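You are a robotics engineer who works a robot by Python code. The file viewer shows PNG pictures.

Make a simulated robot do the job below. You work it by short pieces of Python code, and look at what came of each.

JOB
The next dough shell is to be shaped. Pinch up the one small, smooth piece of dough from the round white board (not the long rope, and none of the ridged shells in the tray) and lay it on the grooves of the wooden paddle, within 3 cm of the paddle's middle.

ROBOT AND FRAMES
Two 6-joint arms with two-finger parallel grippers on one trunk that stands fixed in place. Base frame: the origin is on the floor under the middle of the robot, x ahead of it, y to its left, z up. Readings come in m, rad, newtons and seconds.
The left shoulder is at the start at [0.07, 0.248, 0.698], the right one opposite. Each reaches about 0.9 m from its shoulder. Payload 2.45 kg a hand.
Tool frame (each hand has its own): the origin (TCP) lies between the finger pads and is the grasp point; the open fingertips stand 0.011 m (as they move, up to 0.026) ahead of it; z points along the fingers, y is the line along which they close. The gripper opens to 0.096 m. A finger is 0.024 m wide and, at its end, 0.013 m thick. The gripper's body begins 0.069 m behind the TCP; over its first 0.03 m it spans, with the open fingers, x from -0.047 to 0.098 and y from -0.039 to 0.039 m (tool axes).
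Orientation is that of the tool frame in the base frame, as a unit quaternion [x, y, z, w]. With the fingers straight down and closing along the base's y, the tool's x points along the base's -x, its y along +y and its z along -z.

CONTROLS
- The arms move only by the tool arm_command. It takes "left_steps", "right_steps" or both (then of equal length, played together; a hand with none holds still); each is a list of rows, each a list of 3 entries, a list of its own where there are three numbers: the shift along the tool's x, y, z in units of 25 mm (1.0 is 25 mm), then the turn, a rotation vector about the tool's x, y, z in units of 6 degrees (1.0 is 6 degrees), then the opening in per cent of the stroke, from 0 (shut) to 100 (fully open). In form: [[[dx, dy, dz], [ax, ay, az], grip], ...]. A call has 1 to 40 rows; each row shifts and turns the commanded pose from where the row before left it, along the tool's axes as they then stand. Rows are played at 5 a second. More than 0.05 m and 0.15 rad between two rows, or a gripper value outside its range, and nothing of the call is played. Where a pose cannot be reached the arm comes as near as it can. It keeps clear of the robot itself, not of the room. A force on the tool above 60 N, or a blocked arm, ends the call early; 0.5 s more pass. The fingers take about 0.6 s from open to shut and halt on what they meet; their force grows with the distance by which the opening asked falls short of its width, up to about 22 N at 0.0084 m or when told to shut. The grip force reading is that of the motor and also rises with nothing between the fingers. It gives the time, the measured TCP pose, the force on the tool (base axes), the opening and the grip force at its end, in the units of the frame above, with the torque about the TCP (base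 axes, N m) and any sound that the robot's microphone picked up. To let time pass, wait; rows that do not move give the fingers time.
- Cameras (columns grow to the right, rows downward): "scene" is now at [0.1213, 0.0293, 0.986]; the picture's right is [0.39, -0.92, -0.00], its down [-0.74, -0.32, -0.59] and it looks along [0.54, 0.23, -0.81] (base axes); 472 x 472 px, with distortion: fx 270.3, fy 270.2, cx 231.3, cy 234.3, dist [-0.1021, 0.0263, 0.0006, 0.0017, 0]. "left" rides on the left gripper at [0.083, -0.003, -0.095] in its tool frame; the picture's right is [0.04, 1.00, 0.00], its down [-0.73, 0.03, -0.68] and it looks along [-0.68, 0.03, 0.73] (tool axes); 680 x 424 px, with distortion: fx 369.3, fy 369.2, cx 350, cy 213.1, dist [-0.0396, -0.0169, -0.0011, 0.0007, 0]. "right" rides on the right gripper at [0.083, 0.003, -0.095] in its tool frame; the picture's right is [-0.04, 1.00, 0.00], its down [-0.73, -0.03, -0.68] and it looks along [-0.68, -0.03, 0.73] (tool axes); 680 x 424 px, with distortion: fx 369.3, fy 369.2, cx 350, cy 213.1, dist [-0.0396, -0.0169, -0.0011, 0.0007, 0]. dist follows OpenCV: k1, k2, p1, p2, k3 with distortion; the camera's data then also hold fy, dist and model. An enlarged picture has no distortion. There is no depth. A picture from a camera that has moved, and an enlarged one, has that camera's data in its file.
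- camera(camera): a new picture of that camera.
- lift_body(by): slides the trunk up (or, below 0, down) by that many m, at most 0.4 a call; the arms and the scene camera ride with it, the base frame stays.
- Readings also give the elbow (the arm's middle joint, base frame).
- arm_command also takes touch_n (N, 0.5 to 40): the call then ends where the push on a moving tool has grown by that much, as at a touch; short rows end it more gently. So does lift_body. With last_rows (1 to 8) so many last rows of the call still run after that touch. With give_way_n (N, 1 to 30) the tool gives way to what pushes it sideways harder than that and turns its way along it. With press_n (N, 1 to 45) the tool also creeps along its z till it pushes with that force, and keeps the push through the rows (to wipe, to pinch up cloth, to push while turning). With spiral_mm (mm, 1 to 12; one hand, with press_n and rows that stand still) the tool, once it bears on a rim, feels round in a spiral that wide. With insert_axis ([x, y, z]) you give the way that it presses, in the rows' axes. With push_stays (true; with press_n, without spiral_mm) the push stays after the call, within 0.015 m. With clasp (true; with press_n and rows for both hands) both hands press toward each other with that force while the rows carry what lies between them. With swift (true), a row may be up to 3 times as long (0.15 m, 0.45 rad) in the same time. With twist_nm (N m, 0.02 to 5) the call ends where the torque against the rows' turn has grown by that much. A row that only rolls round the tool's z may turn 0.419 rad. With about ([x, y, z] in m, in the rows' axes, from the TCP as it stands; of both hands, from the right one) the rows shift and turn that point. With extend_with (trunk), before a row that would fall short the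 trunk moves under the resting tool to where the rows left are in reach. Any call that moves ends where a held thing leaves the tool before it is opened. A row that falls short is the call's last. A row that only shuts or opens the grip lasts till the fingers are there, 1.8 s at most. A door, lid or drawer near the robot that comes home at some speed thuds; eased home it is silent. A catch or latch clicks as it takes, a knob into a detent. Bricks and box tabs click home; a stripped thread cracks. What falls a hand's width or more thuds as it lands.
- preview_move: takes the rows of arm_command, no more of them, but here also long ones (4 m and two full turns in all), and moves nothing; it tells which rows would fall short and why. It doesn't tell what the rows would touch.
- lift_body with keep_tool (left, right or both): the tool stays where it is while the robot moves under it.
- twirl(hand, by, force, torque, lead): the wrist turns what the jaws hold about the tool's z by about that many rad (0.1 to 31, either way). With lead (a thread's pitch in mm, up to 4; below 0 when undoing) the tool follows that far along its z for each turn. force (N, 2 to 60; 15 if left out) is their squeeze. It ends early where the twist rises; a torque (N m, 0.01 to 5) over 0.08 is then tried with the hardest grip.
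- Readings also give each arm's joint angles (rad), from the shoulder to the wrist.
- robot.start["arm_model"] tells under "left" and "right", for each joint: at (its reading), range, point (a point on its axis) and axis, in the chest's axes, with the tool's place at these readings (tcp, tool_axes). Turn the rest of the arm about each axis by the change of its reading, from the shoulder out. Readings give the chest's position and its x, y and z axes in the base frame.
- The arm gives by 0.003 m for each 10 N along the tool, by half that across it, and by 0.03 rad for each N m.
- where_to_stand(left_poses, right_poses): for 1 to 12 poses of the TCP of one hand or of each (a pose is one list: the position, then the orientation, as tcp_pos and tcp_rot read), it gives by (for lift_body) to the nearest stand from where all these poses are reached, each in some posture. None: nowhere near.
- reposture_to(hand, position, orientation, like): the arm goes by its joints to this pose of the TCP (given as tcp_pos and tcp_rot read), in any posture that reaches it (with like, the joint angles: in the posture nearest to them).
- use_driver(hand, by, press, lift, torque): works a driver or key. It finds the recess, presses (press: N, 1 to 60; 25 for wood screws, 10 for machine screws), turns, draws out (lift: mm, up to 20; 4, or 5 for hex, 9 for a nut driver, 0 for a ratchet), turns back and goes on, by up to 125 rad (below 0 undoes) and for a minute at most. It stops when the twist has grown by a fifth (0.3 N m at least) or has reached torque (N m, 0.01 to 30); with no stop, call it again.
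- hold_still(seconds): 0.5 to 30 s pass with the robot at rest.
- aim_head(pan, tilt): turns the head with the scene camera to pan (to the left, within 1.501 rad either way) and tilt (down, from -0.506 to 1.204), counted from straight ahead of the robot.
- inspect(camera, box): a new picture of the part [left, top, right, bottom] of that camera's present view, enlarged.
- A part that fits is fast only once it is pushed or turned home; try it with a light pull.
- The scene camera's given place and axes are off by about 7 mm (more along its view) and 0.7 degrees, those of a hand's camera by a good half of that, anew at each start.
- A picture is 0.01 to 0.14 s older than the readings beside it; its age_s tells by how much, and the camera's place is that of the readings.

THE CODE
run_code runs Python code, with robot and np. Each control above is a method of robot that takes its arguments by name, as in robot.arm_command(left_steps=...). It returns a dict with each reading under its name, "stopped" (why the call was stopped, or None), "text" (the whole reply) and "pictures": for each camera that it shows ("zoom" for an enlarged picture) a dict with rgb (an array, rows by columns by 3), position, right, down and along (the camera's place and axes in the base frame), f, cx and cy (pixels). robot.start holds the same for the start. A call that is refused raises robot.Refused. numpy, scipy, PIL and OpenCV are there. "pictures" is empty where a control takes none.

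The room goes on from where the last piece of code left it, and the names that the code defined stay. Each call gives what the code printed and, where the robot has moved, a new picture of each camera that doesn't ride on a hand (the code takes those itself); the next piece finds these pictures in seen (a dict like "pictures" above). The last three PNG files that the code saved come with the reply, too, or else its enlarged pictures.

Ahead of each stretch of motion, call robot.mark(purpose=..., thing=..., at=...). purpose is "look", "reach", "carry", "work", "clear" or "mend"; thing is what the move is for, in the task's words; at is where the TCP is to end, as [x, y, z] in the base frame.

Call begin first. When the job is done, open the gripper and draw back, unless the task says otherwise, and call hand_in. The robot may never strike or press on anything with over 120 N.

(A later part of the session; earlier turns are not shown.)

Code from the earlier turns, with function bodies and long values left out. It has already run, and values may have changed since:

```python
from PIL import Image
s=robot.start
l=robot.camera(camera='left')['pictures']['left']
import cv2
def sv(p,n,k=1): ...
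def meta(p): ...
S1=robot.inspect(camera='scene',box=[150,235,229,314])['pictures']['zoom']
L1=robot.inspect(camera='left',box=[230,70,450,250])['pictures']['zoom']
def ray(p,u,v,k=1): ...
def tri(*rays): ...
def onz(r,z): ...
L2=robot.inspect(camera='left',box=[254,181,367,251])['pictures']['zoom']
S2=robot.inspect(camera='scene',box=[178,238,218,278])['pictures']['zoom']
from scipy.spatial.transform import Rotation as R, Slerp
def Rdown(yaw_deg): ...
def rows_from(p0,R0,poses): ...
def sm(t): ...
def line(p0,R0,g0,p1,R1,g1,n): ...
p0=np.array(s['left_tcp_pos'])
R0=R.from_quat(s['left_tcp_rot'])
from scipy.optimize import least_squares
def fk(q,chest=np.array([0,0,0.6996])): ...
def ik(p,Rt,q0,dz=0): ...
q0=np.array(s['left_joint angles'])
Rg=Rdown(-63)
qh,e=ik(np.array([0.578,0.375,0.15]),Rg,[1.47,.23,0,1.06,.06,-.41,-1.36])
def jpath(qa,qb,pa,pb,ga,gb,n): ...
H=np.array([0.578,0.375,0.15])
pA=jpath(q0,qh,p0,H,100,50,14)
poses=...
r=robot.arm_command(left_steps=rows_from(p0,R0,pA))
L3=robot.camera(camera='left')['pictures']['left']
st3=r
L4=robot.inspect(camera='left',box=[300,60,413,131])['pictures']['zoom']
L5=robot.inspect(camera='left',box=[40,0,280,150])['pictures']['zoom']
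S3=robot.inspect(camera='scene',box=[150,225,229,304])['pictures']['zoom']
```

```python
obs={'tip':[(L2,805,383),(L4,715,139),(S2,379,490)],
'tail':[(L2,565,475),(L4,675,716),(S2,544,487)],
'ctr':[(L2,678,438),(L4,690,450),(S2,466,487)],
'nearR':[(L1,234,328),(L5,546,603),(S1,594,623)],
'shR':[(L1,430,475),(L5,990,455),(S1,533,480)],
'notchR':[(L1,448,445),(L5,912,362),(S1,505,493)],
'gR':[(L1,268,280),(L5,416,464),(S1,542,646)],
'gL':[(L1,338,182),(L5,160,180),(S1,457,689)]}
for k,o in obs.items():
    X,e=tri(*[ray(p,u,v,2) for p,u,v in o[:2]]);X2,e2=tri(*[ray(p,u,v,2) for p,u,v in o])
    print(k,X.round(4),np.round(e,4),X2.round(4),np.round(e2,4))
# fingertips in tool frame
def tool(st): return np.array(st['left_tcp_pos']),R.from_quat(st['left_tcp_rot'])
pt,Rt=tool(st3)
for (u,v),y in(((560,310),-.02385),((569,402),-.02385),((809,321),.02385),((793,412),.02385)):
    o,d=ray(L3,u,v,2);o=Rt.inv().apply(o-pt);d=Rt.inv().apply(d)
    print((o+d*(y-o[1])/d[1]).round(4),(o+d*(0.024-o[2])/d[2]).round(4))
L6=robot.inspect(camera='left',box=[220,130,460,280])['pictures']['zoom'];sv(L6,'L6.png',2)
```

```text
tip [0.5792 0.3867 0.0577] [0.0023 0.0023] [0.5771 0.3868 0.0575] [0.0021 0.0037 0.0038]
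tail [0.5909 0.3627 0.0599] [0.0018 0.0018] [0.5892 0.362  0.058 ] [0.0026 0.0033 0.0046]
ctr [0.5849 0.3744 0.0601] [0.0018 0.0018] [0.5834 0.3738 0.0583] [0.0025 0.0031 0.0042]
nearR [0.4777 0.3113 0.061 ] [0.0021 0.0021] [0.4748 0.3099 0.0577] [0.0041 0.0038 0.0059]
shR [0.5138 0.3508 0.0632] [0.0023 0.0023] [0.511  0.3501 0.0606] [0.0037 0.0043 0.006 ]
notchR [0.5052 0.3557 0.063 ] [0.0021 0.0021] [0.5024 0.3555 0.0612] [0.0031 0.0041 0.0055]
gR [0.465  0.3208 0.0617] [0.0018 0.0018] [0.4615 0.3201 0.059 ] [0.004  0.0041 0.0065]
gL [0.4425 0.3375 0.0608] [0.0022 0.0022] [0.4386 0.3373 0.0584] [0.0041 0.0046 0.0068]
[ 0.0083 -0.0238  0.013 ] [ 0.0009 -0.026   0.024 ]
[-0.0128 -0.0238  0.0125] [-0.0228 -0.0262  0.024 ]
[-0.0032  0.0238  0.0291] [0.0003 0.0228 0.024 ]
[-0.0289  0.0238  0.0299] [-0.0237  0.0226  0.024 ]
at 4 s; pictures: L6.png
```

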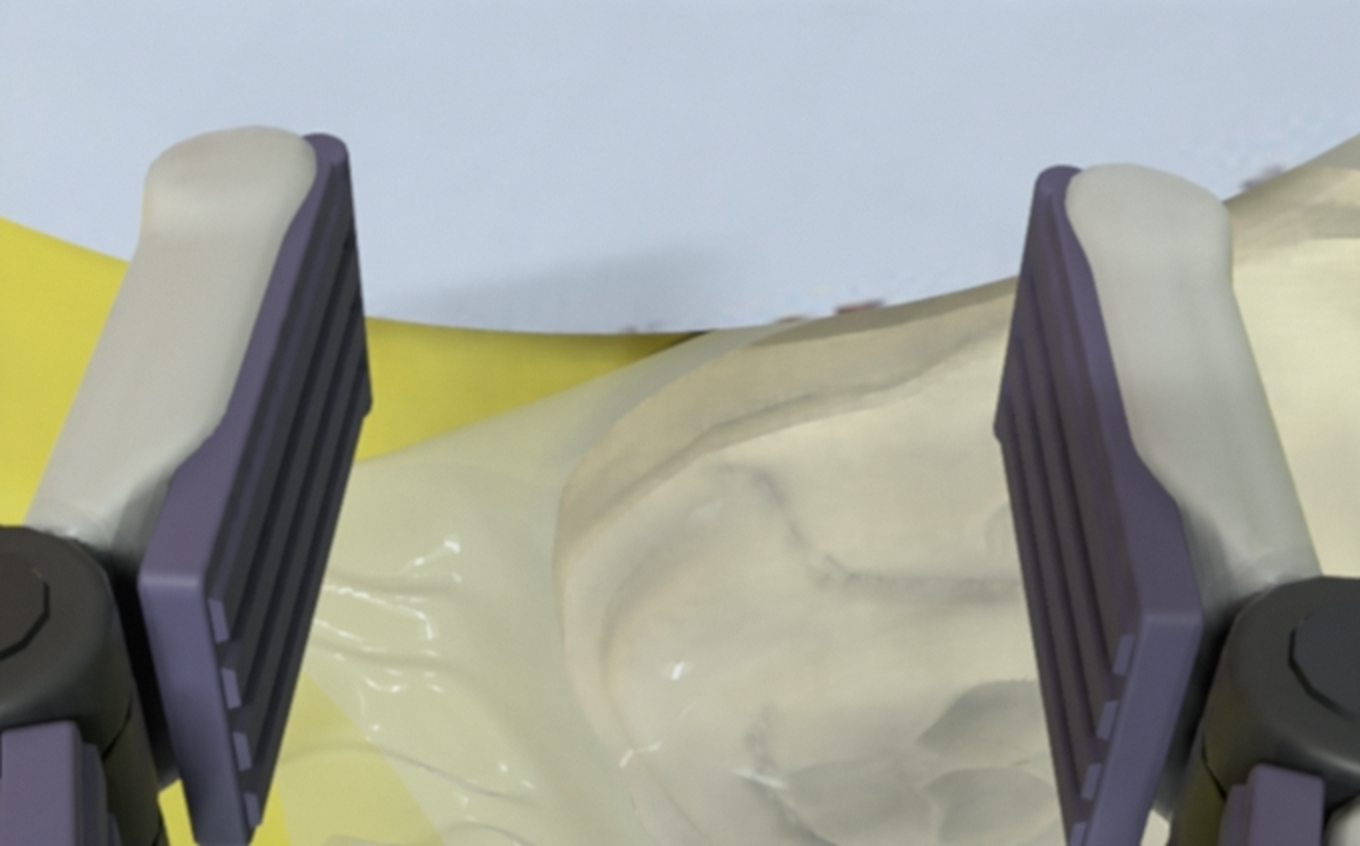

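```python
def crop(p,box,k,n):
    im=Image.fromarray(p['rgb']).crop(box);im=im.resize((im.width*k,im.height*k),Image.BICUBIC);im.save(n)
crop(l,(130,150,560,340),4,'c0.png')
L7=robot.inspect(camera='left',box=[200,140,490,320])['pictures']['zoom'];sv(L7,'L7.png',2)
# board edge points
def edge(p,name):
    a=p['rgb'].astype(float);b=cv2.GaussianBlur(a,(0,0),0.7)
    m=((b[...,2]>b[...,0]-4)&(b[...,2]>150)).astype(np.uint8)
    n,lab,stt,_=cv2.connectedComponentsWithStats(m);i=1+np.argmax(stt[1:,4]);m=(lab==i).astype(np.uint8)
    c=max(cv2.findContours(m,cv2.RETR_EXTERNAL,cv2.CHAIN_APPROX_NONE)[0],key=len)[:,0]
    h,w=m.shape;c=c[(c[:,0]>2)&(c[:,1]>2)&(c[:,0]<w-3)&(c[:,1]<h-3)]
    return c[::5].astype(float)
E={'l':edge(l,'l'),'L3':edge(L3,'L3'),'S1':edge(S1,'S1'),'z':edge(z0:=robot.inspect(camera='scene',box=[125,220,235,330])['pictures']['zoom'],'z')}
ims=[]
for k,p in(('l',l),('L3',L3),('S1',S1),('z',z0)):
    a=p['rgb'].copy()
    for u,v in E[k]: cv2.circle(a,(int(u),int(v)),1,(255,0,0),-1)
    c=np.zeros((472,680,3),np.uint8);c[:a.shape[0],:a.shape[1]]=a;ims.append(c)
Image.fromarray(np.vstack([np.hstack(ims[:2]),np.hstack(ims[2:])])).save('E.png')
```

```text
at 4 s; pictures: c0.png, L7.png, E.png
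```

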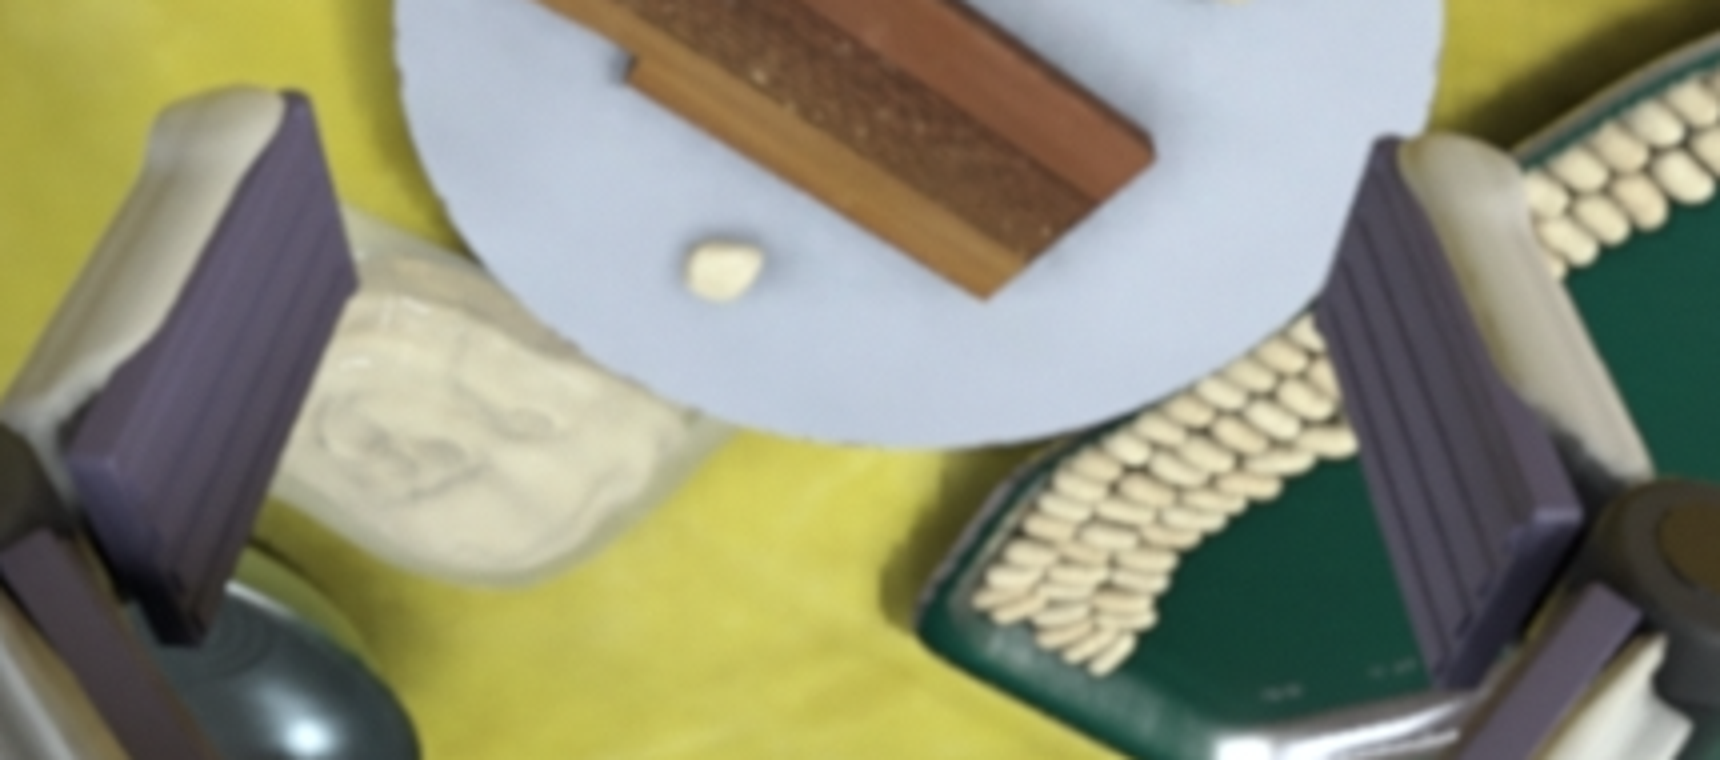

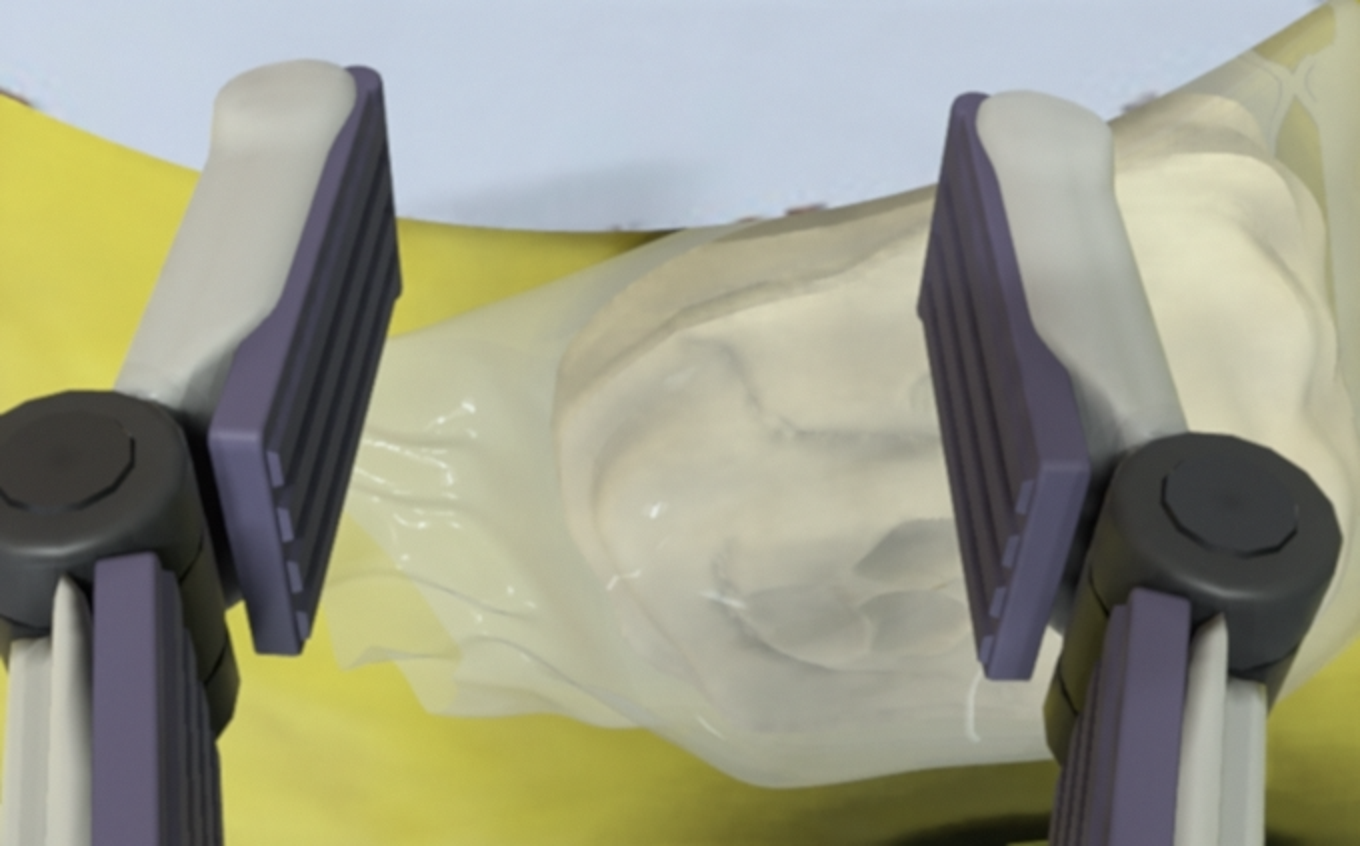

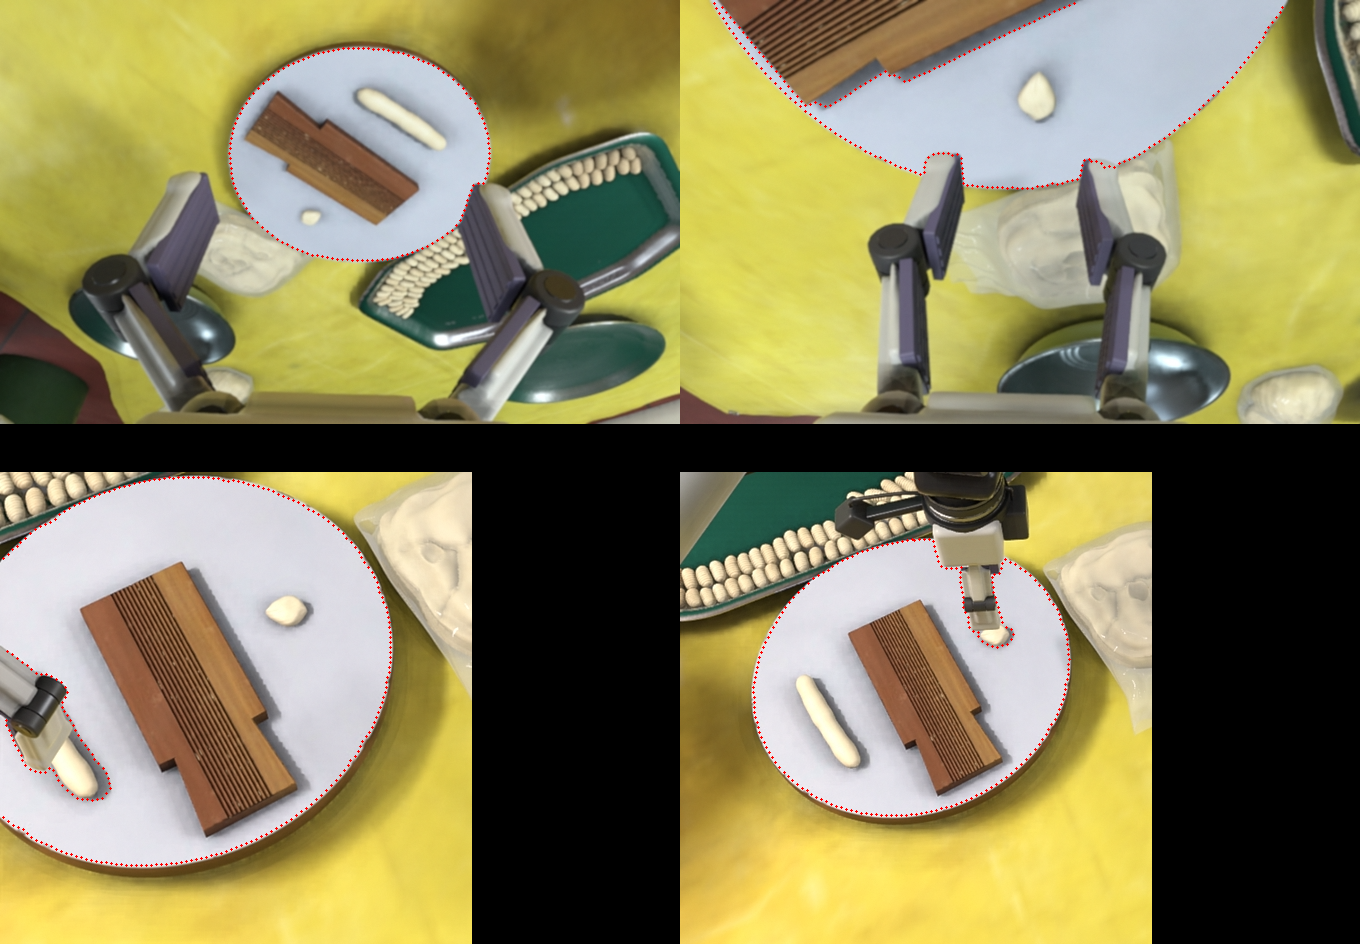

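```python
T0=tool(s);T3=tool(st3)
views={id(l):T0,id(L1):T0,id(L2):T0}
for p in(L3,L4,L5,L6,L7): views[id(p)]=T3
def cray(p,u,v,k,x):
    o,d=ray(p,u,v,k)
    if id(p) in views:
        Rt=views[id(p)][1]
        return o+Rt.apply(x[0:3]),(Rt*R.from_rotvec(x[3:6])*Rt.inv()).apply(d)
    return o+x[6:9],R.from_rotvec(x[9:12]).apply(d)
pad={'farL':[(L1,1049,565),(S1,161,274)],'farR':[(L1,849,730),(S1,363,180)],'nearL':[(L1,388,121),(S1,409,716)],'shL':[(L1,619,251),(S1,318,586)],'notchL':[(L1,588,286),(S1,350,572)]}
for k in('nearR','shR','notchR','gR','gL'): pad[k]=obs[k]
free={k:obs[k] for k in('tip','tail','ctr')}
def c0(u,v): return (130+(u+.5)/4-.5,150+(v+.5)/4-.5)
fing=[ # view,u,v,k, sx, sy, rear
(l,*c0(305,92),1,1,-1,0),(l,*c0(358,285),1,-1,-1,0),(l,*c0(118,462),1,1,-1,1),(l,*c0(203,642),1,-1,-1,1),
(l,*c0(1374,140),1,1,1,0),(l,*c0(1314,316),1,-1,1,0),(l,*c0(1528,515),1,1,1,1),(l,*c0(1438,686),1,-1,1,1),
(L7,381,70,2,1,-1,0),(L7,402,293,2,-1,-1,0),(L7,263,437,2,1,-1,1),(L7,303,652,2,-1,-1,1),
(L7,953,98,2,1,1,0),(L7,918,313,2,-1,1,0),(L7,1042,466,2,1,1,1),(L7,984,677,2,-1,1,1)]
Er={k:[(p,u,v) for u,v in E[k]] for k,p in(('l',l),('L3',L3),('S1',S1),('z',z0))}
Eraw={k:(v[0][0],np.array([ray(p,u,w)[1] for p,u,w in v])) for k,v in Er.items()}
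def rim(k,x):
    p,D=Eraw[k];o=np.array(p['position'])
    if id(p) in views:
        Rt=views[id(p)][1];o=o+Rt.apply(x[0:3]);D=(Rt*R.from_rotvec(x[3:6])*Rt.inv()).apply(D)
    else: o=o+x[6:9];D=R.from_rotvec(x[9:12]).apply(D)
    X=o+D*((x[14]-o[2])/D[:,2])[:,None]
    return np.linalg.norm(X[:,:2]-x[12:14],axis=1)-x[15]
# x: 0-5 left,6-11 scene,12-15 board,16 paddle z,17 tip z at 0.0477,18 pad len,19 half width,20 tip z open, 21 gap offset
x0=np.r_[np.zeros(12),0.5,0.42,0.048,0.15,0.062,0.022,0.04,0.011,0.011,0.0]
keep={k:np.ones(len(Eraw[k][1]),bool) for k in Eraw}
def res(x,det=False,wf=1):
    out=[x[0:3]/0.005,x[3:6]/0.008,x[6:9]/0.008,x[9:12]/0.012,[(x[19]-0.0115)/0.001,(x[20]-0.011)/0.001,x[21]/0.001]]
    W={}
    for k,o in list(pad.items())+list(free.items()):
        rs=[cray(p,u,v,2,x) for p,u,v in o]
        X=np.mean([onz(q,x[16]) for q in rs],0) if k in pad else tri(*rs)[0]
        W[k]=X
        for oo,d in rs: out.append(np.cross(X-oo,d)/(0.0006 if k!='ctr' else .002))
    for k in Eraw: e=rim(k,x)[keep[k]];out.append(e/0.0008/np.sqrt(len(e)/12))
    F=[]
    for p,u,v,k,sx,sy,rear in fing:
        oo,d=cray(p,u,v,k,x);pt,Rt=views[id(p)];w=0.0962 if p is l else 0.0477
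        X=pt+Rt.apply([sx*x[19],sy*(w/2+x[21]),(x[20] if p is l else x[17])-rear*x[18]])
        F.append(np.cross(X-oo,d));out.append(wf*F[-1]/0.0007)
    if det: return W,np.array(F)
    return np.concatenate(out)
x=x0
for it in range(3):
    x=least_squares(res,x,loss='soft_l1' if it else 'cauchy',x_scale=0.01).x
    for k in Eraw: keep[k]=np.abs(rim(k,x))<(0.006,0.002,0.002)[it]
sol=least_squares(res,x,x_scale=0.01);x=sol.x
sd=np.sqrt(np.diag(np.linalg.inv(sol.jac.T@sol.jac)))
print(x.round(4));print(sd.round(4));print(sol.cost,{k:(keep[k].sum(),len(keep[k]),rim(k,x)[keep[k]].std().round(4)) for k in keep})
W,F=res(x,True)
for k in W: print(k,W[k].round(4))
print(np.linalg.norm(F,axis=1).round(4))
```

```text
[ 1.120e-02  2.700e-03  3.000e-04  7.000e-03  1.000e-03 -8.400e-03
  1.600e-03  6.400e-03 -6.000e-04 -4.900e-03  8.000e-04 -3.400e-03
  5.264e-01  4.355e-01  4.080e-02  1.488e-01  5.190e-02  2.420e-02
  4.250e-02  1.170e-02  1.100e-02  8.000e-04]
[0.001  0.0004 0.0014 0.0023 0.0016 0.0032 0.0038 0.0036 0.0042 0.0038
 0.0038 0.0043 0.0007 0.0008 0.0014 0.0005 0.0013 0.0011 0.0006 0.0003
 0.001  0.0004]
53.58699528374774 {'l': (np.int64(117), 137, np.float64(0.0007)), 'L3': (np.int64(112), 209, np.float64(0.0006)), 'S1': (np.int64(187), 249, np.float64(0.0005)), 'z': (np.int64(155), 204, np.float64(0.0006))}
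farL [0.5291 0.5053 0.0519]
farR [0.5892 0.4609 0.0519]
nearL [0.4212 0.3504 0.0519]
shL [0.4484 0.398  0.0519]
notchL [0.4569 0.3912 0.0519]
nearR [0.4718 0.3118 0.0519]
shR [0.5095 0.3527 0.0519]
notchR [0.5008 0.3582 0.0519]
gR [0.4585 0.3219 0.0519]
gL [0.4349 0.3396 0.0519]
tip [0.58   0.3908 0.043 ]
tail [0.5926 0.365  0.0441]
ctr [0.5866 0.3773 0.0442]
[0.0006 0.0007 0.0009 0.0015 0.002  0.0017 0.0012 0.0004 0.0014 0.0016
 0.0002 0.0003 0.0005 0.0007 0.002  0.0019]
at 4 s; pictures: none, as the robot has not moved
```

```python
G=np.array([0.587,0.3765,0.068])
robot.mark(purpose='reach',thing='small smooth piece of dough',at=G.tolist())
pt,Rt=tool(st3)
rows=rows_from(pt,Rt,line(pt,Rt,50,[0.587,0.3765,0.086],Rt,40,6))
print(robot.preview_move(left_steps=rows+rows_from([0.587,0.3765,0.086],Rt,[([0.587,0.3765,0.062],Rt,40)]))['text'])
```

```text
every row is in reach
at 4 s; pictures: scene
```

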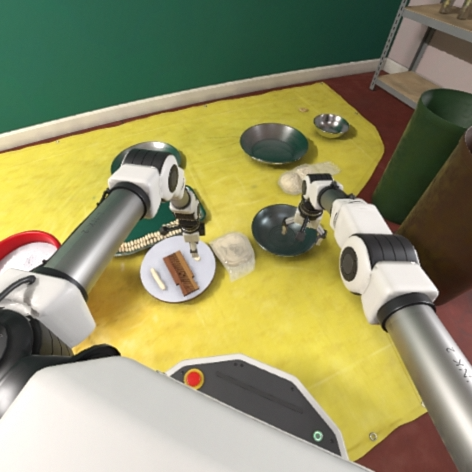

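```python
st4=robot.arm_command(left_steps=rows);print(st4['text'])
L8=robot.camera(camera='left')['pictures']['left'];sv(L8,'L8.png',2)
L9=robot.inspect(camera='left',box=[250,100,450,225])['pictures']['zoom'];sv(L9,'L9.png',2)
```

```text
time: 6.0
left_tcp_pos: [0.5895, 0.3776, 0.0862]
left_tcp_rot: [0.521, 0.853, 0.0, -0.001]
left_contact_force: [-0.3, -1.3, 0.3]
left_moment: [-0.03, 0.02, 0.0]
left_opening: 0.0389
left_grip_force: 0.2
left_joint angles: [1.203, 0.201, 0.0, 0.644, 0.133, -0.571, -1.396]
left_elbow: [0.4052, 0.3248, 0.539]
right_tcp_pos: [0.6691, 0.023, 0.2901]
right_tcp_rot: [0.0, 1.0, 0.001, 0.0]
right_contact_force: [0.6, 0.0, -0.3]
right_moment: [-0.03, 0.01, 0.02]
right_opening: 0.096
right_grip_force: 0.0
right_joint angles: [1.4, -0.41, 0.0, 0.316, -0.077, -1.098, 0.44]
right_elbow: [0.4025, -0.0966, 0.6103]
left joints allow a turn about the tool's z of: [1.571, -4.363]
trunk travel left (down, up): [-0.182, 0.658]
chest position: [0.0002, -0.0001, 0.6996]
chest axes: [[1.0, 0.0, 0.0], [0.0, 1.0, 0.0016], [0.0, -0.0016, 1.0]]
head pan, tilt: [0.405, 0.942]
at 6 s; pictures: scene, L8.png, L9.png
```

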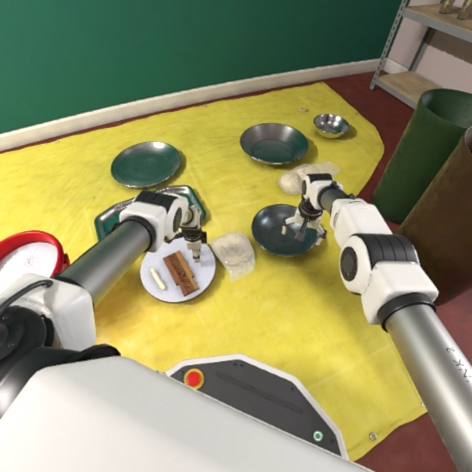

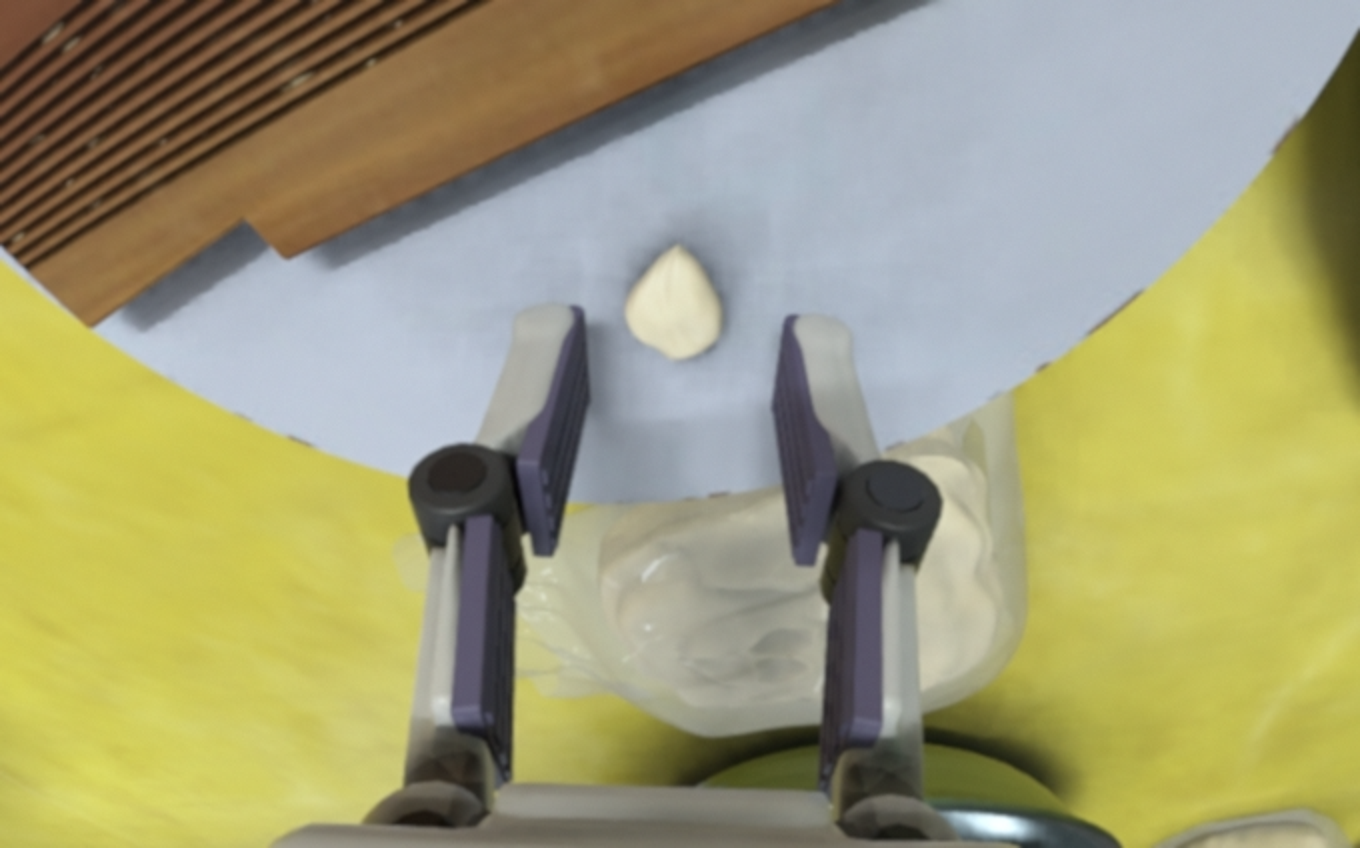

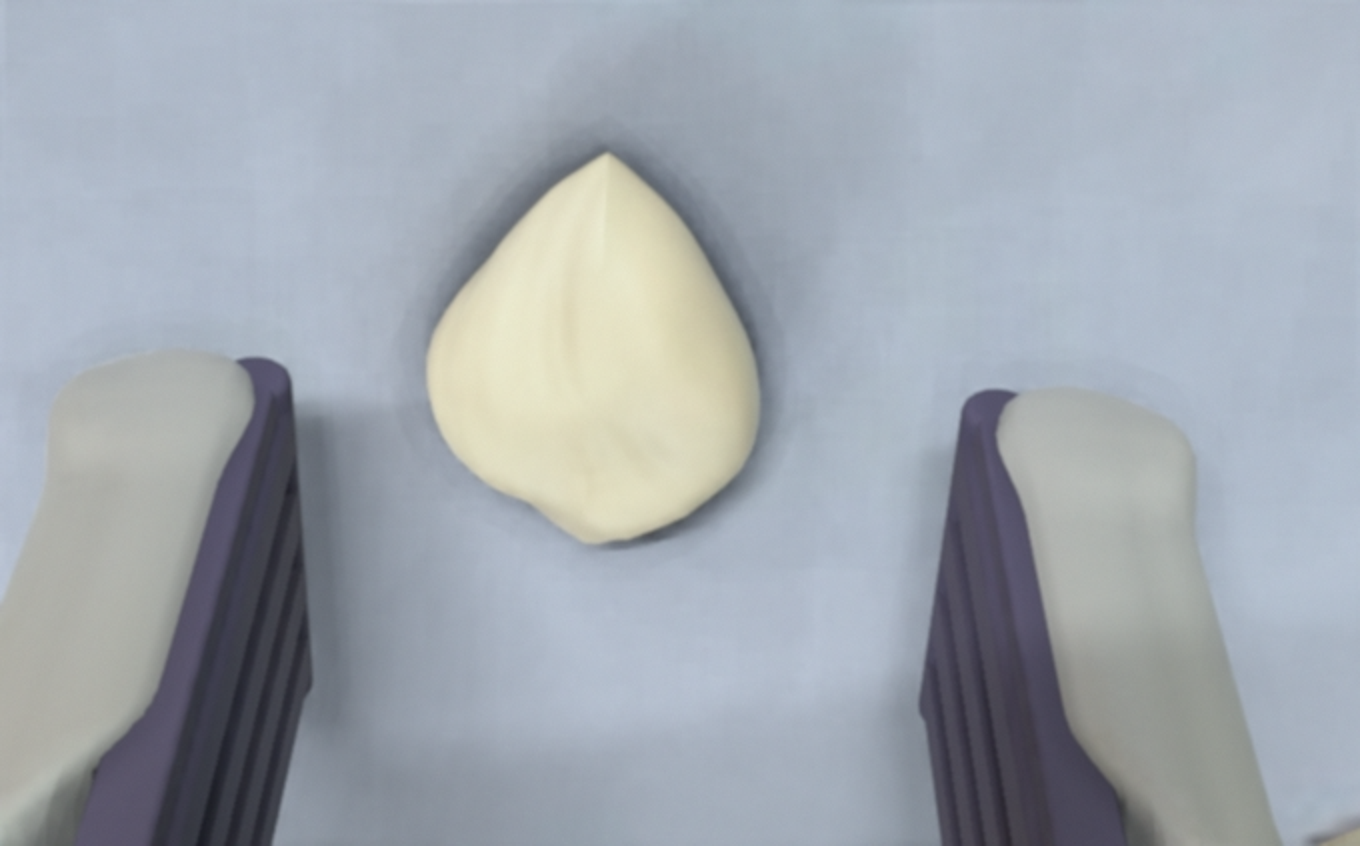

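```python
T4=tool(st4);views[id(L8)]=T4;views[id(L9)]=T4
free['tip']=obs['tip']+[(L9,608,153)];free['tail']=obs['tail']+[(L9,595,543)];free['ctr']=obs['ctr']+[(L9,595,360)]
pad['nearR']=obs['nearR']+[(L8,91,327)];pad['shR']=obs['shR']+[(L8,288,259)];pad['notchR']=obs['notchR']+[(L8,245,219)]
e8=edge(L8,'');Eraw['L8']=(L8,np.array([ray(L8,u,v)[1] for u,v in e8]))
keep['L8']=np.abs(rim('L8',x))<0.004
for it in range(2):
    sol=least_squares(res,x,x_scale=0.01,loss='soft_l1');x=sol.x
    for k in Eraw: keep[k]=np.abs(rim(k,x))<0.002
print(x.round(4),sol.cost,{k:(keep[k].sum(),rim(k,x)[keep[k]].mean().round(4),rim(k,x)[keep[k]].std().round(4)) for k in keep})
W,F=res(x,True)
for k in W: print(k,W[k].round(4))
for k,o in free.items(): print(k,np.round(tri(*[cray(p,u,v,2,x) for p,u,v in o])[1],4))
for k,o in {'tip':[(L4,715,139),(L9,608,153)],'shR':[(L5,990,455),(L8,288,259)],'nearR':[(L5,546,603),(L8,91,327)],'chip':[(L3,1057,204),(L8,1114,312)],'chip2':[(L3,402,320),(L8,300,441)],'wl':[(L4,458,460),(L9,427,370)],'wr':[(L4,912,500),(L9,760,400)]}.items():
    X,e=tri(*[cray(p,u,v,2,x) for p,u,v in o]);print(k,X.round(4),np.round(e,4),T4[1].inv().apply(X-T4[0]).round(4))
for k in free: print(k,T4[1].inv().apply(W[k]-T4[0]).round(4))
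```

```text
[ 1.020e-02  3.100e-03  1.400e-03  9.700e-03  1.400e-03 -7.400e-03
  4.000e-03  7.400e-03 -3.200e-03 -5.900e-03  1.500e-03 -2.500e-03
  5.263e-01  4.346e-01  4.050e-02  1.482e-01  5.170e-02  2.400e-02
  4.180e-02  1.160e-02  1.090e-02  5.000e-04] 46.71710160238632 {'l': (np.int64(115), np.float64(0.0001), np.float64(0.0007)), 'L3': (np.int64(112), np.float64(-0.0), np.float64(0.0006)), 'S1': (np.int64(187), np.float64(0.0), np.float64(0.0005)), 'z': (np.int64(155), np.float64(-0.0001), np.float64(0.0006)), 'L8': (np.int64(105), np.float64(-0.0001), np.float64(0.0005))}
farL [0.5289 0.5041 0.0517]
farR [0.5889 0.4599 0.0517]
nearL [0.4216 0.3498 0.0517]
shL [0.4486 0.3973 0.0517]
notchL [0.4571 0.3904 0.0517]
nearR [0.4721 0.3113 0.0517]
shR [0.5097 0.3521 0.0517]
notchR [0.5009 0.3575 0.0517]
gR [0.4589 0.3215 0.0517]
gL [0.4353 0.3391 0.0517]
tip [0.5796 0.3901 0.0431]
tail [0.5924 0.3643 0.0442]
ctr [0.5861 0.3767 0.0441]
tip [0.0002 0.0002 0.0007 0.0005]
tail [0.0005 0.0004 0.0009 0.0004]
ctr [0.0006 0.0004 0.0005 0.0007]
tip [0.5791 0.3907 0.0444] [0.0003 0.0003] [ 0.0163 -0.0032  0.0419]
shR [0.5103 0.3533 0.0535] [0.0001 0.0001] [ 0.0145 -0.0816  0.0328]
nearR [0.473  0.3128 0.0533] [0. 0.] [-0.0045 -0.1332  0.0331]
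chip [0.6761 0.4241 0.0381] [0. 0.] [0.0018 0.0983 0.048 ]
chip2 [0.5191 0.2867 0.0414] [0. 0.] [-0.0488 -0.1041  0.0448]
wl [0.5761 0.3719 0.046 ] [0.0003 0.0003] [ 0.0009 -0.0145  0.0403]
wr [0.5957 0.3813 0.0467] [0.0003 0.0003] [0.0004 0.0073 0.0394]
tip [ 0.0155 -0.003   0.0432]
tail [-0.0132 -0.0035  0.042 ]
ctr [ 0.0007 -0.0034  0.0421]
at 6 s; pictures: none, as the robot has not moved
```

```python
pt,Rt=tool(st4)
G=np.array([0.5860,0.3765,0.0675])
robot.mark(purpose='reach',thing='small smooth piece of dough',at=G.tolist())
poses=[(np.array([0.5870,0.3768,0.081]),Rt,40),(np.array([G[0],G[1],0.0755]),Rt,40),(np.array([G[0],G[1],0.0708]),Rt,40),(G,Rt,40)]
st5=robot.arm_command(left_steps=rows_from(pt,Rt,poses),touch_n=4);print(st5['stopped'],st5['left_tcp_pos'],st5['left_contact_force'])
p5=np.array(st5['left_tcp_pos'])
if st5['stopped'] is None and abs(p5[2]-G[2])<0.0013 and np.linalg.norm((p5-G)[:2])<0.003:
    st5=robot.arm_command(left_steps=[[[0,0,0],[0,0,0],g] for g in(30,24,20,20)]);print(st5['text'])
L10=robot.inspect(camera='left',box=[250,110,450,235])['pictures']['zoom'];sv(L10,'L10.png',2)
```

```text
None [0.5837, 0.3763, 0.0681] [-0.8, 0.2, -0.6]
time: 8.6
left_tcp_pos: [0.584, 0.3763, 0.068]
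left_tcp_rot: [0.524, 0.852, -0.001, 0.0]
left_contact_force: [0.3, -0.3, 0.4]
left_mean force: [0.05, 0.05, 0.55]
left_moment: [0.0, 0.01, -0.04]
left_opening: 0.0197
left_grip_force: 0.0
left_joint angles: [1.126, 0.195, 0.0, 0.532, 0.155, -0.604, -1.407]
left_elbow: [0.3916, 0.3204, 0.5099]
right_tcp_pos: [0.669, 0.0229, 0.2901]
right_tcp_rot: [0.0, 1.0, 0.001, 0.0]
right_contact_force: [-0.3, -0.9, 0.0]
right_mean force: [0.18, 0.01, -0.14]
right_moment: [-0.03, 0.0, -0.01]
right_opening: 0.096
right_grip_force: 0.1
right_joint angles: [1.4, -0.41, 0.0, 0.316, -0.077, -1.098, 0.44]
right_elbow: [0.4025, -0.0966, 0.6103]
left joints allow a turn about the tool's z of: [1.571, -4.363]
trunk travel left (down, up): [-0.182, 0.658]
chest position: [0.0002, -0.0002, 0.6996]
chest axes: [[1.0, 0.0, 0.0001], [0.0, 1.0, 0.0017], [-0.0001, -0.0017, 1.0]]
head pan, tilt: [0.405, 0.942]
at 9 s; pictures: scene, L10.png
```

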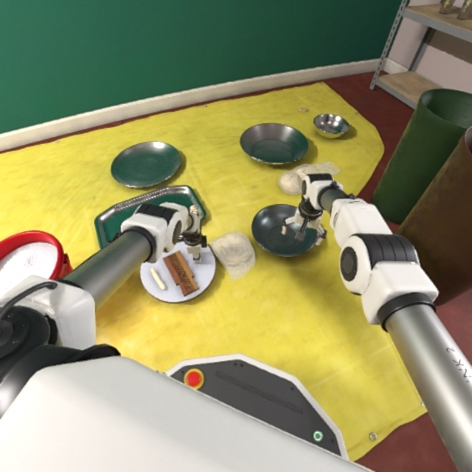

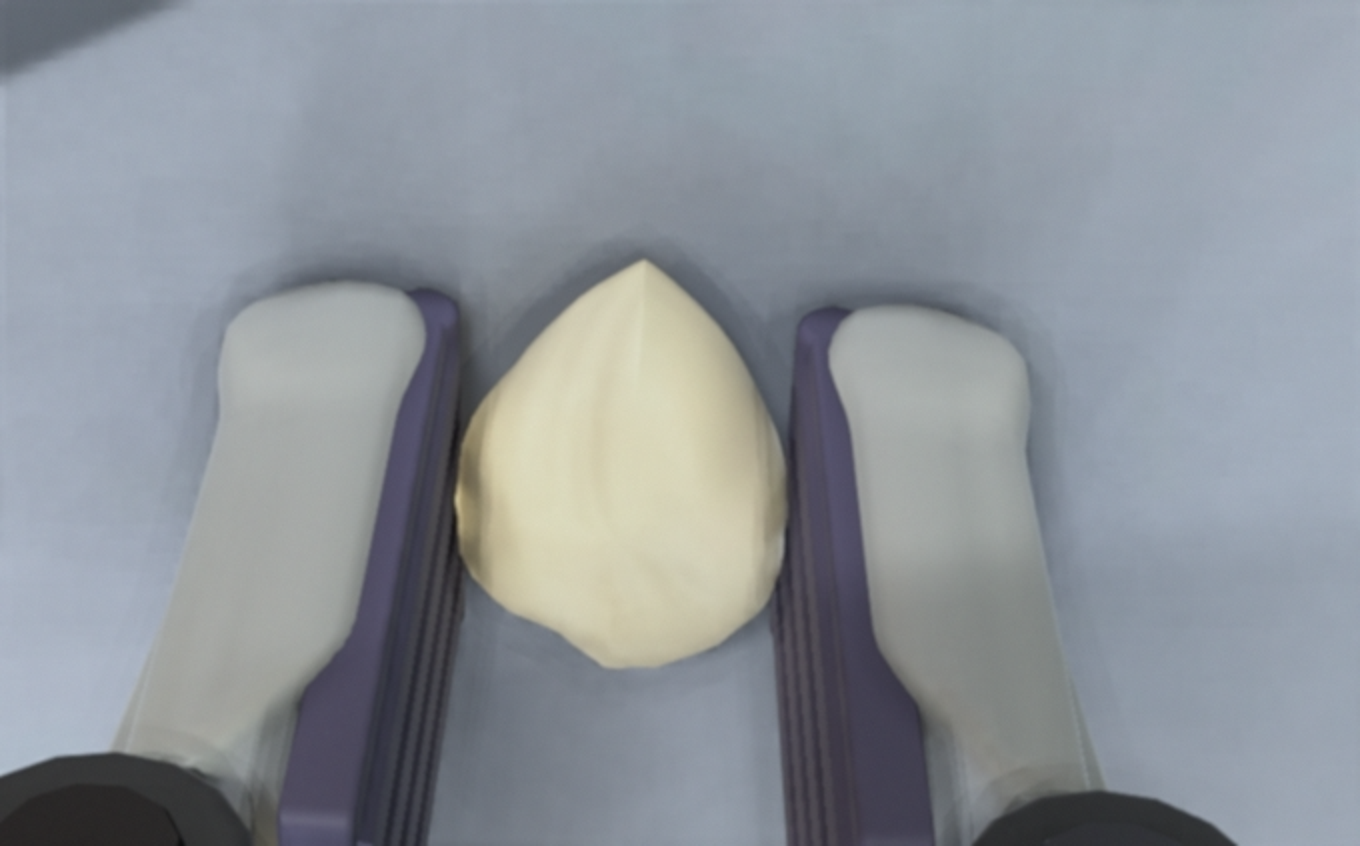

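```python
st6=robot.arm_command(left_steps=[[[0,0,0],[0,0,0],16.5]]*2)
for k in('left_tcp_pos','left_opening','left_grip_force','left_mean force'): print(k,st6.get(k))
L11=robot.inspect(camera='left',box=[250,110,450,235])['pictures']['zoom'];sv(L11,'L11.png',2)
```

```text
left_tcp_pos [0.5838, 0.3762, 0.0685]
left_opening 0.0156
left_grip_force 0.2
left_mean force [0.13, 0.08, -0.02]
at 11 s; pictures: scene, L11.png
```

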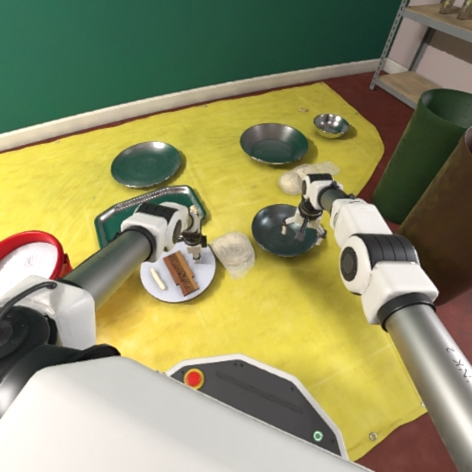

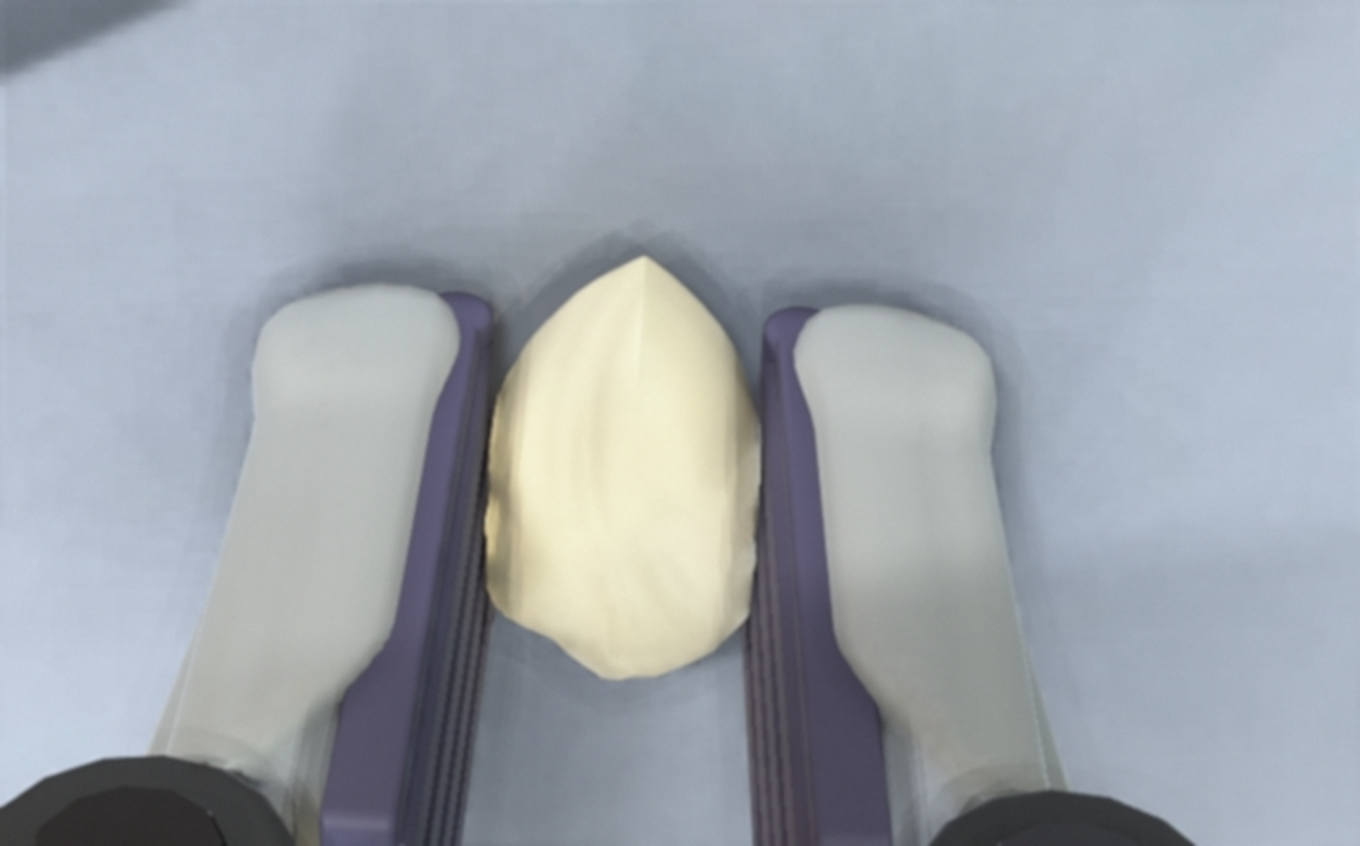

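```python
pt,Rt=tool(st6)
D=np.array([0.5045,0.4085,0.0802])
robot.mark(purpose='carry',thing='small smooth piece of dough',at=D.tolist())
U=pt+np.array([-0.004,0.0016,0.032])
poses=[(pt+np.array(d),Rt,16.5) for d in([0,0,.004],[0,0,.012],[-.001,.0004,.023],[-.004,.0016,.032])]
st7=robot.arm_command(left_steps=rows_from(pt,Rt,poses))
for k in('stopped','left_tcp_pos','left_opening','left_grip_force','left_contact_force'): print(k,st7.get(k))
L12=robot.camera(camera='left')['pictures']['left'];sv(L12,'L12.png',2)
L13=robot.inspect(camera='left',box=[250,110,450,235])['pictures']['zoom'];sv(L13,'L13.png',2)
```

```text
stopped None
left_tcp_pos [0.5813, 0.3794, 0.0993]
left_opening 0.0156
left_grip_force 0.1
left_contact_force [0.4, -0.2, 0.4]
at 12 s; pictures: scene, L12.png, L13.png
```

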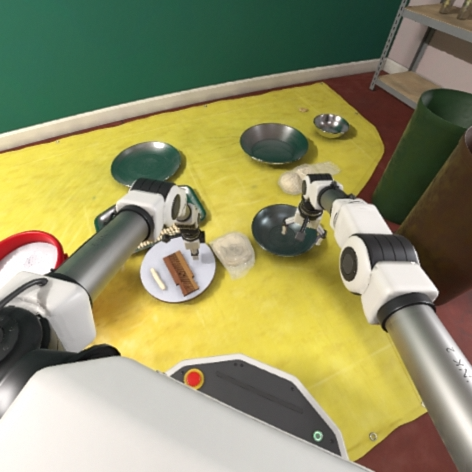

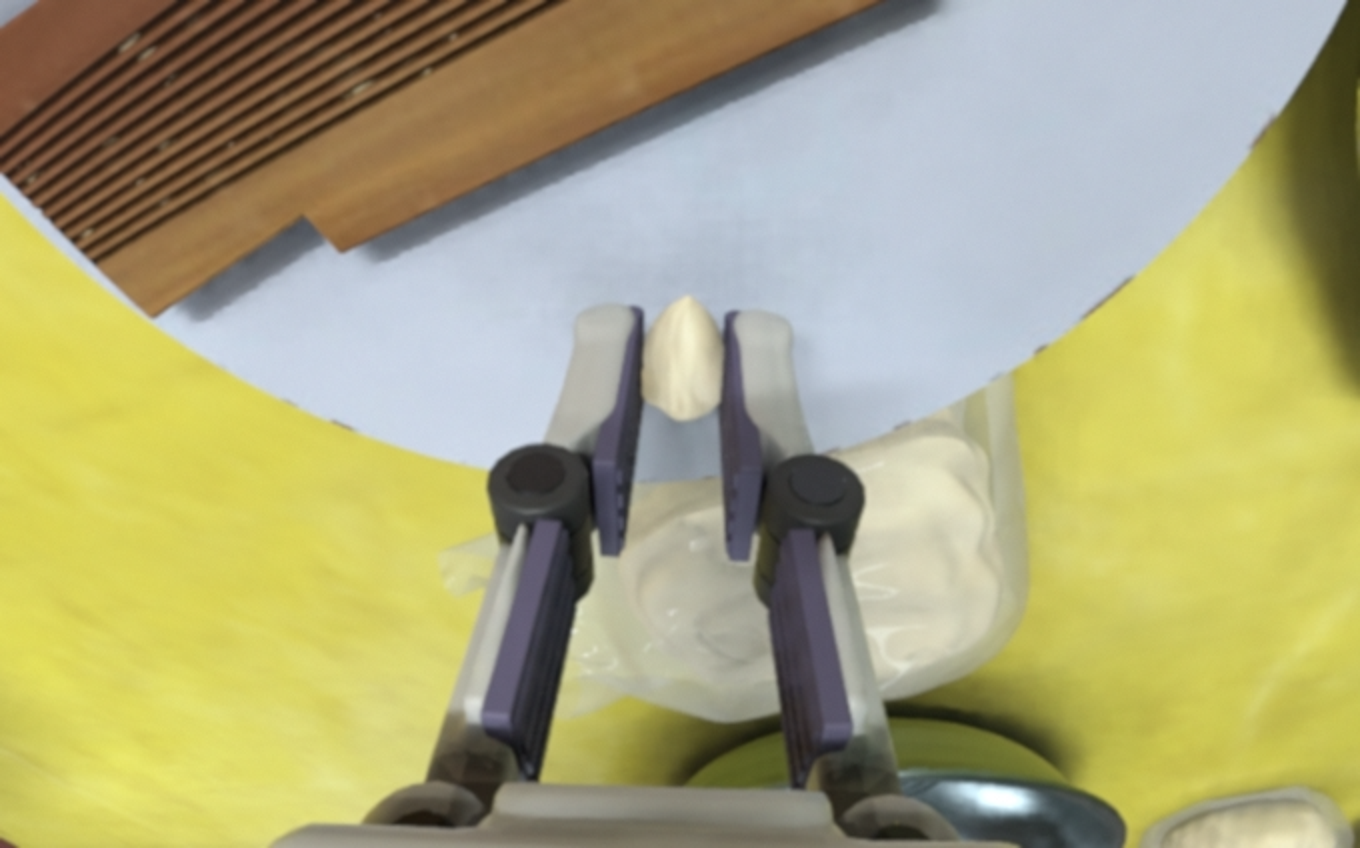

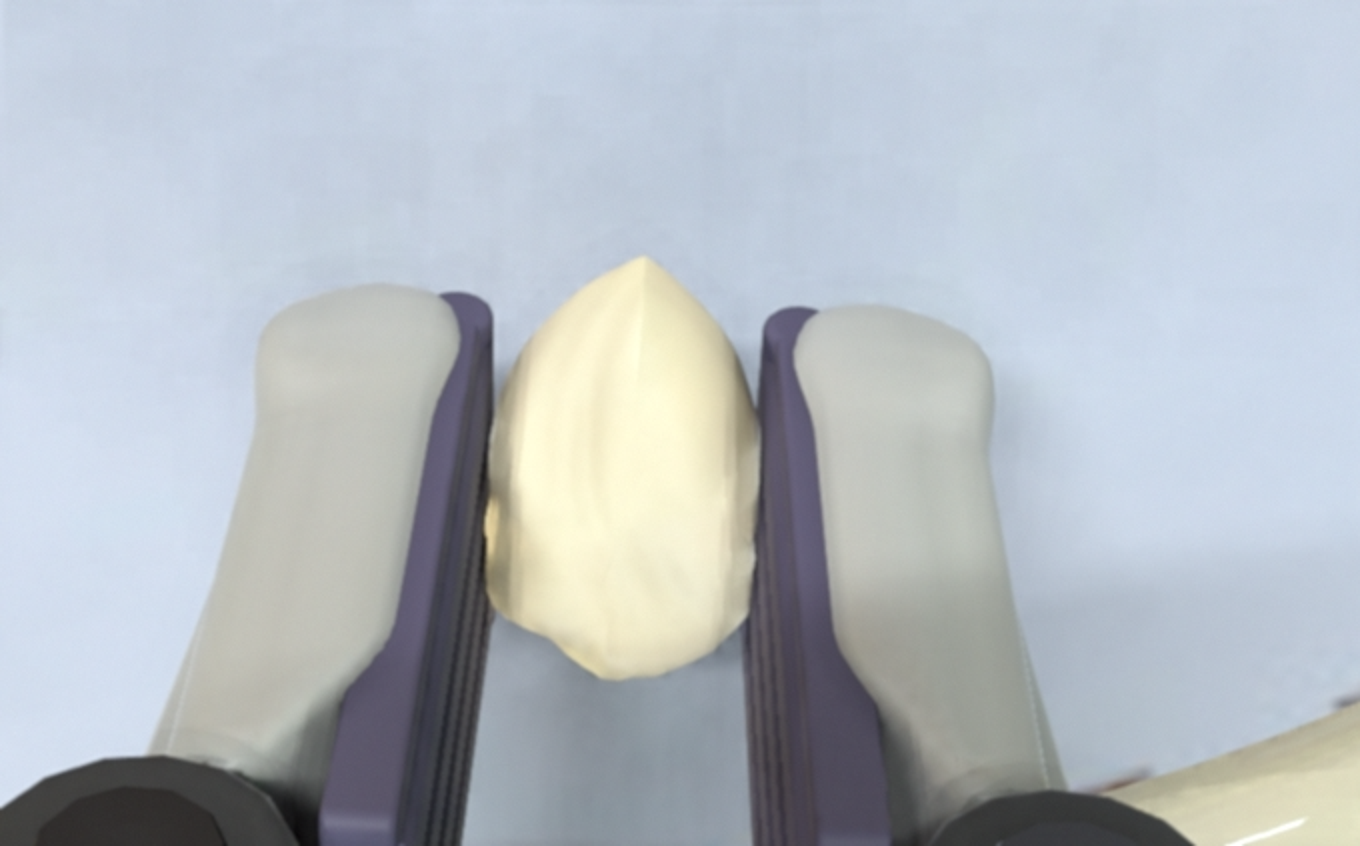

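```python
pt,Rt=tool(st7)
poses=[]
n=8
for i in range(1,n+1):
    t=i/n;a=sm(min(1,t*1.1))*0.7+0.3*min(1,t*1.1)
    p=pt+(D-pt)*a;p[2]=pt[2]+0.006*np.sin(np.pi*t)+(0.087-pt[2])*t**3
    poses.append((p,Rt,16.5))
st8=robot.arm_command(left_steps=rows_from(pt,Rt,poses));print(st8['stopped'],st8['left_tcp_pos'],st8['left_tcp_rot'],st8['left_joint angles'])
pt,Rt=tool(st8)
st9=robot.arm_command(left_steps=rows_from(pt,Rt,[(pt+(D-pt)*a,Rt,16.5) for a in(.5,.85,1)]),touch_n=3)
for k in('stopped','left_tcp_pos','left_opening','left_grip_force','left_contact_force'): print(k,st9.get(k))
L14=robot.camera(camera='left')['pictures']['left'];sv(L14,'L14.png',2)
L15=robot.inspect(camera='left',box=[250,110,450,235])['pictures']['zoom'];sv(L15,'L15.png',2)
S4=robot.inspect(camera='scene',box=[150,235,229,314])['pictures']['zoom'];sv(S4,'S4.png',2)
```

```text
None [0.5041, 0.4082, 0.0887] [0.523, 0.852, 0.0, 0.001] [1.346, 0.304, 0.0, 1.126, 0.297, -0.239, -1.686]
stopped None
left_tcp_pos [0.5016, 0.4072, 0.0801]
left_opening 0.0156
left_grip_force 0.0
left_contact_force [-0.4, 0.5, 1.4]
at 15 s; pictures: scene, L14.png, L15.png, S4.png
```

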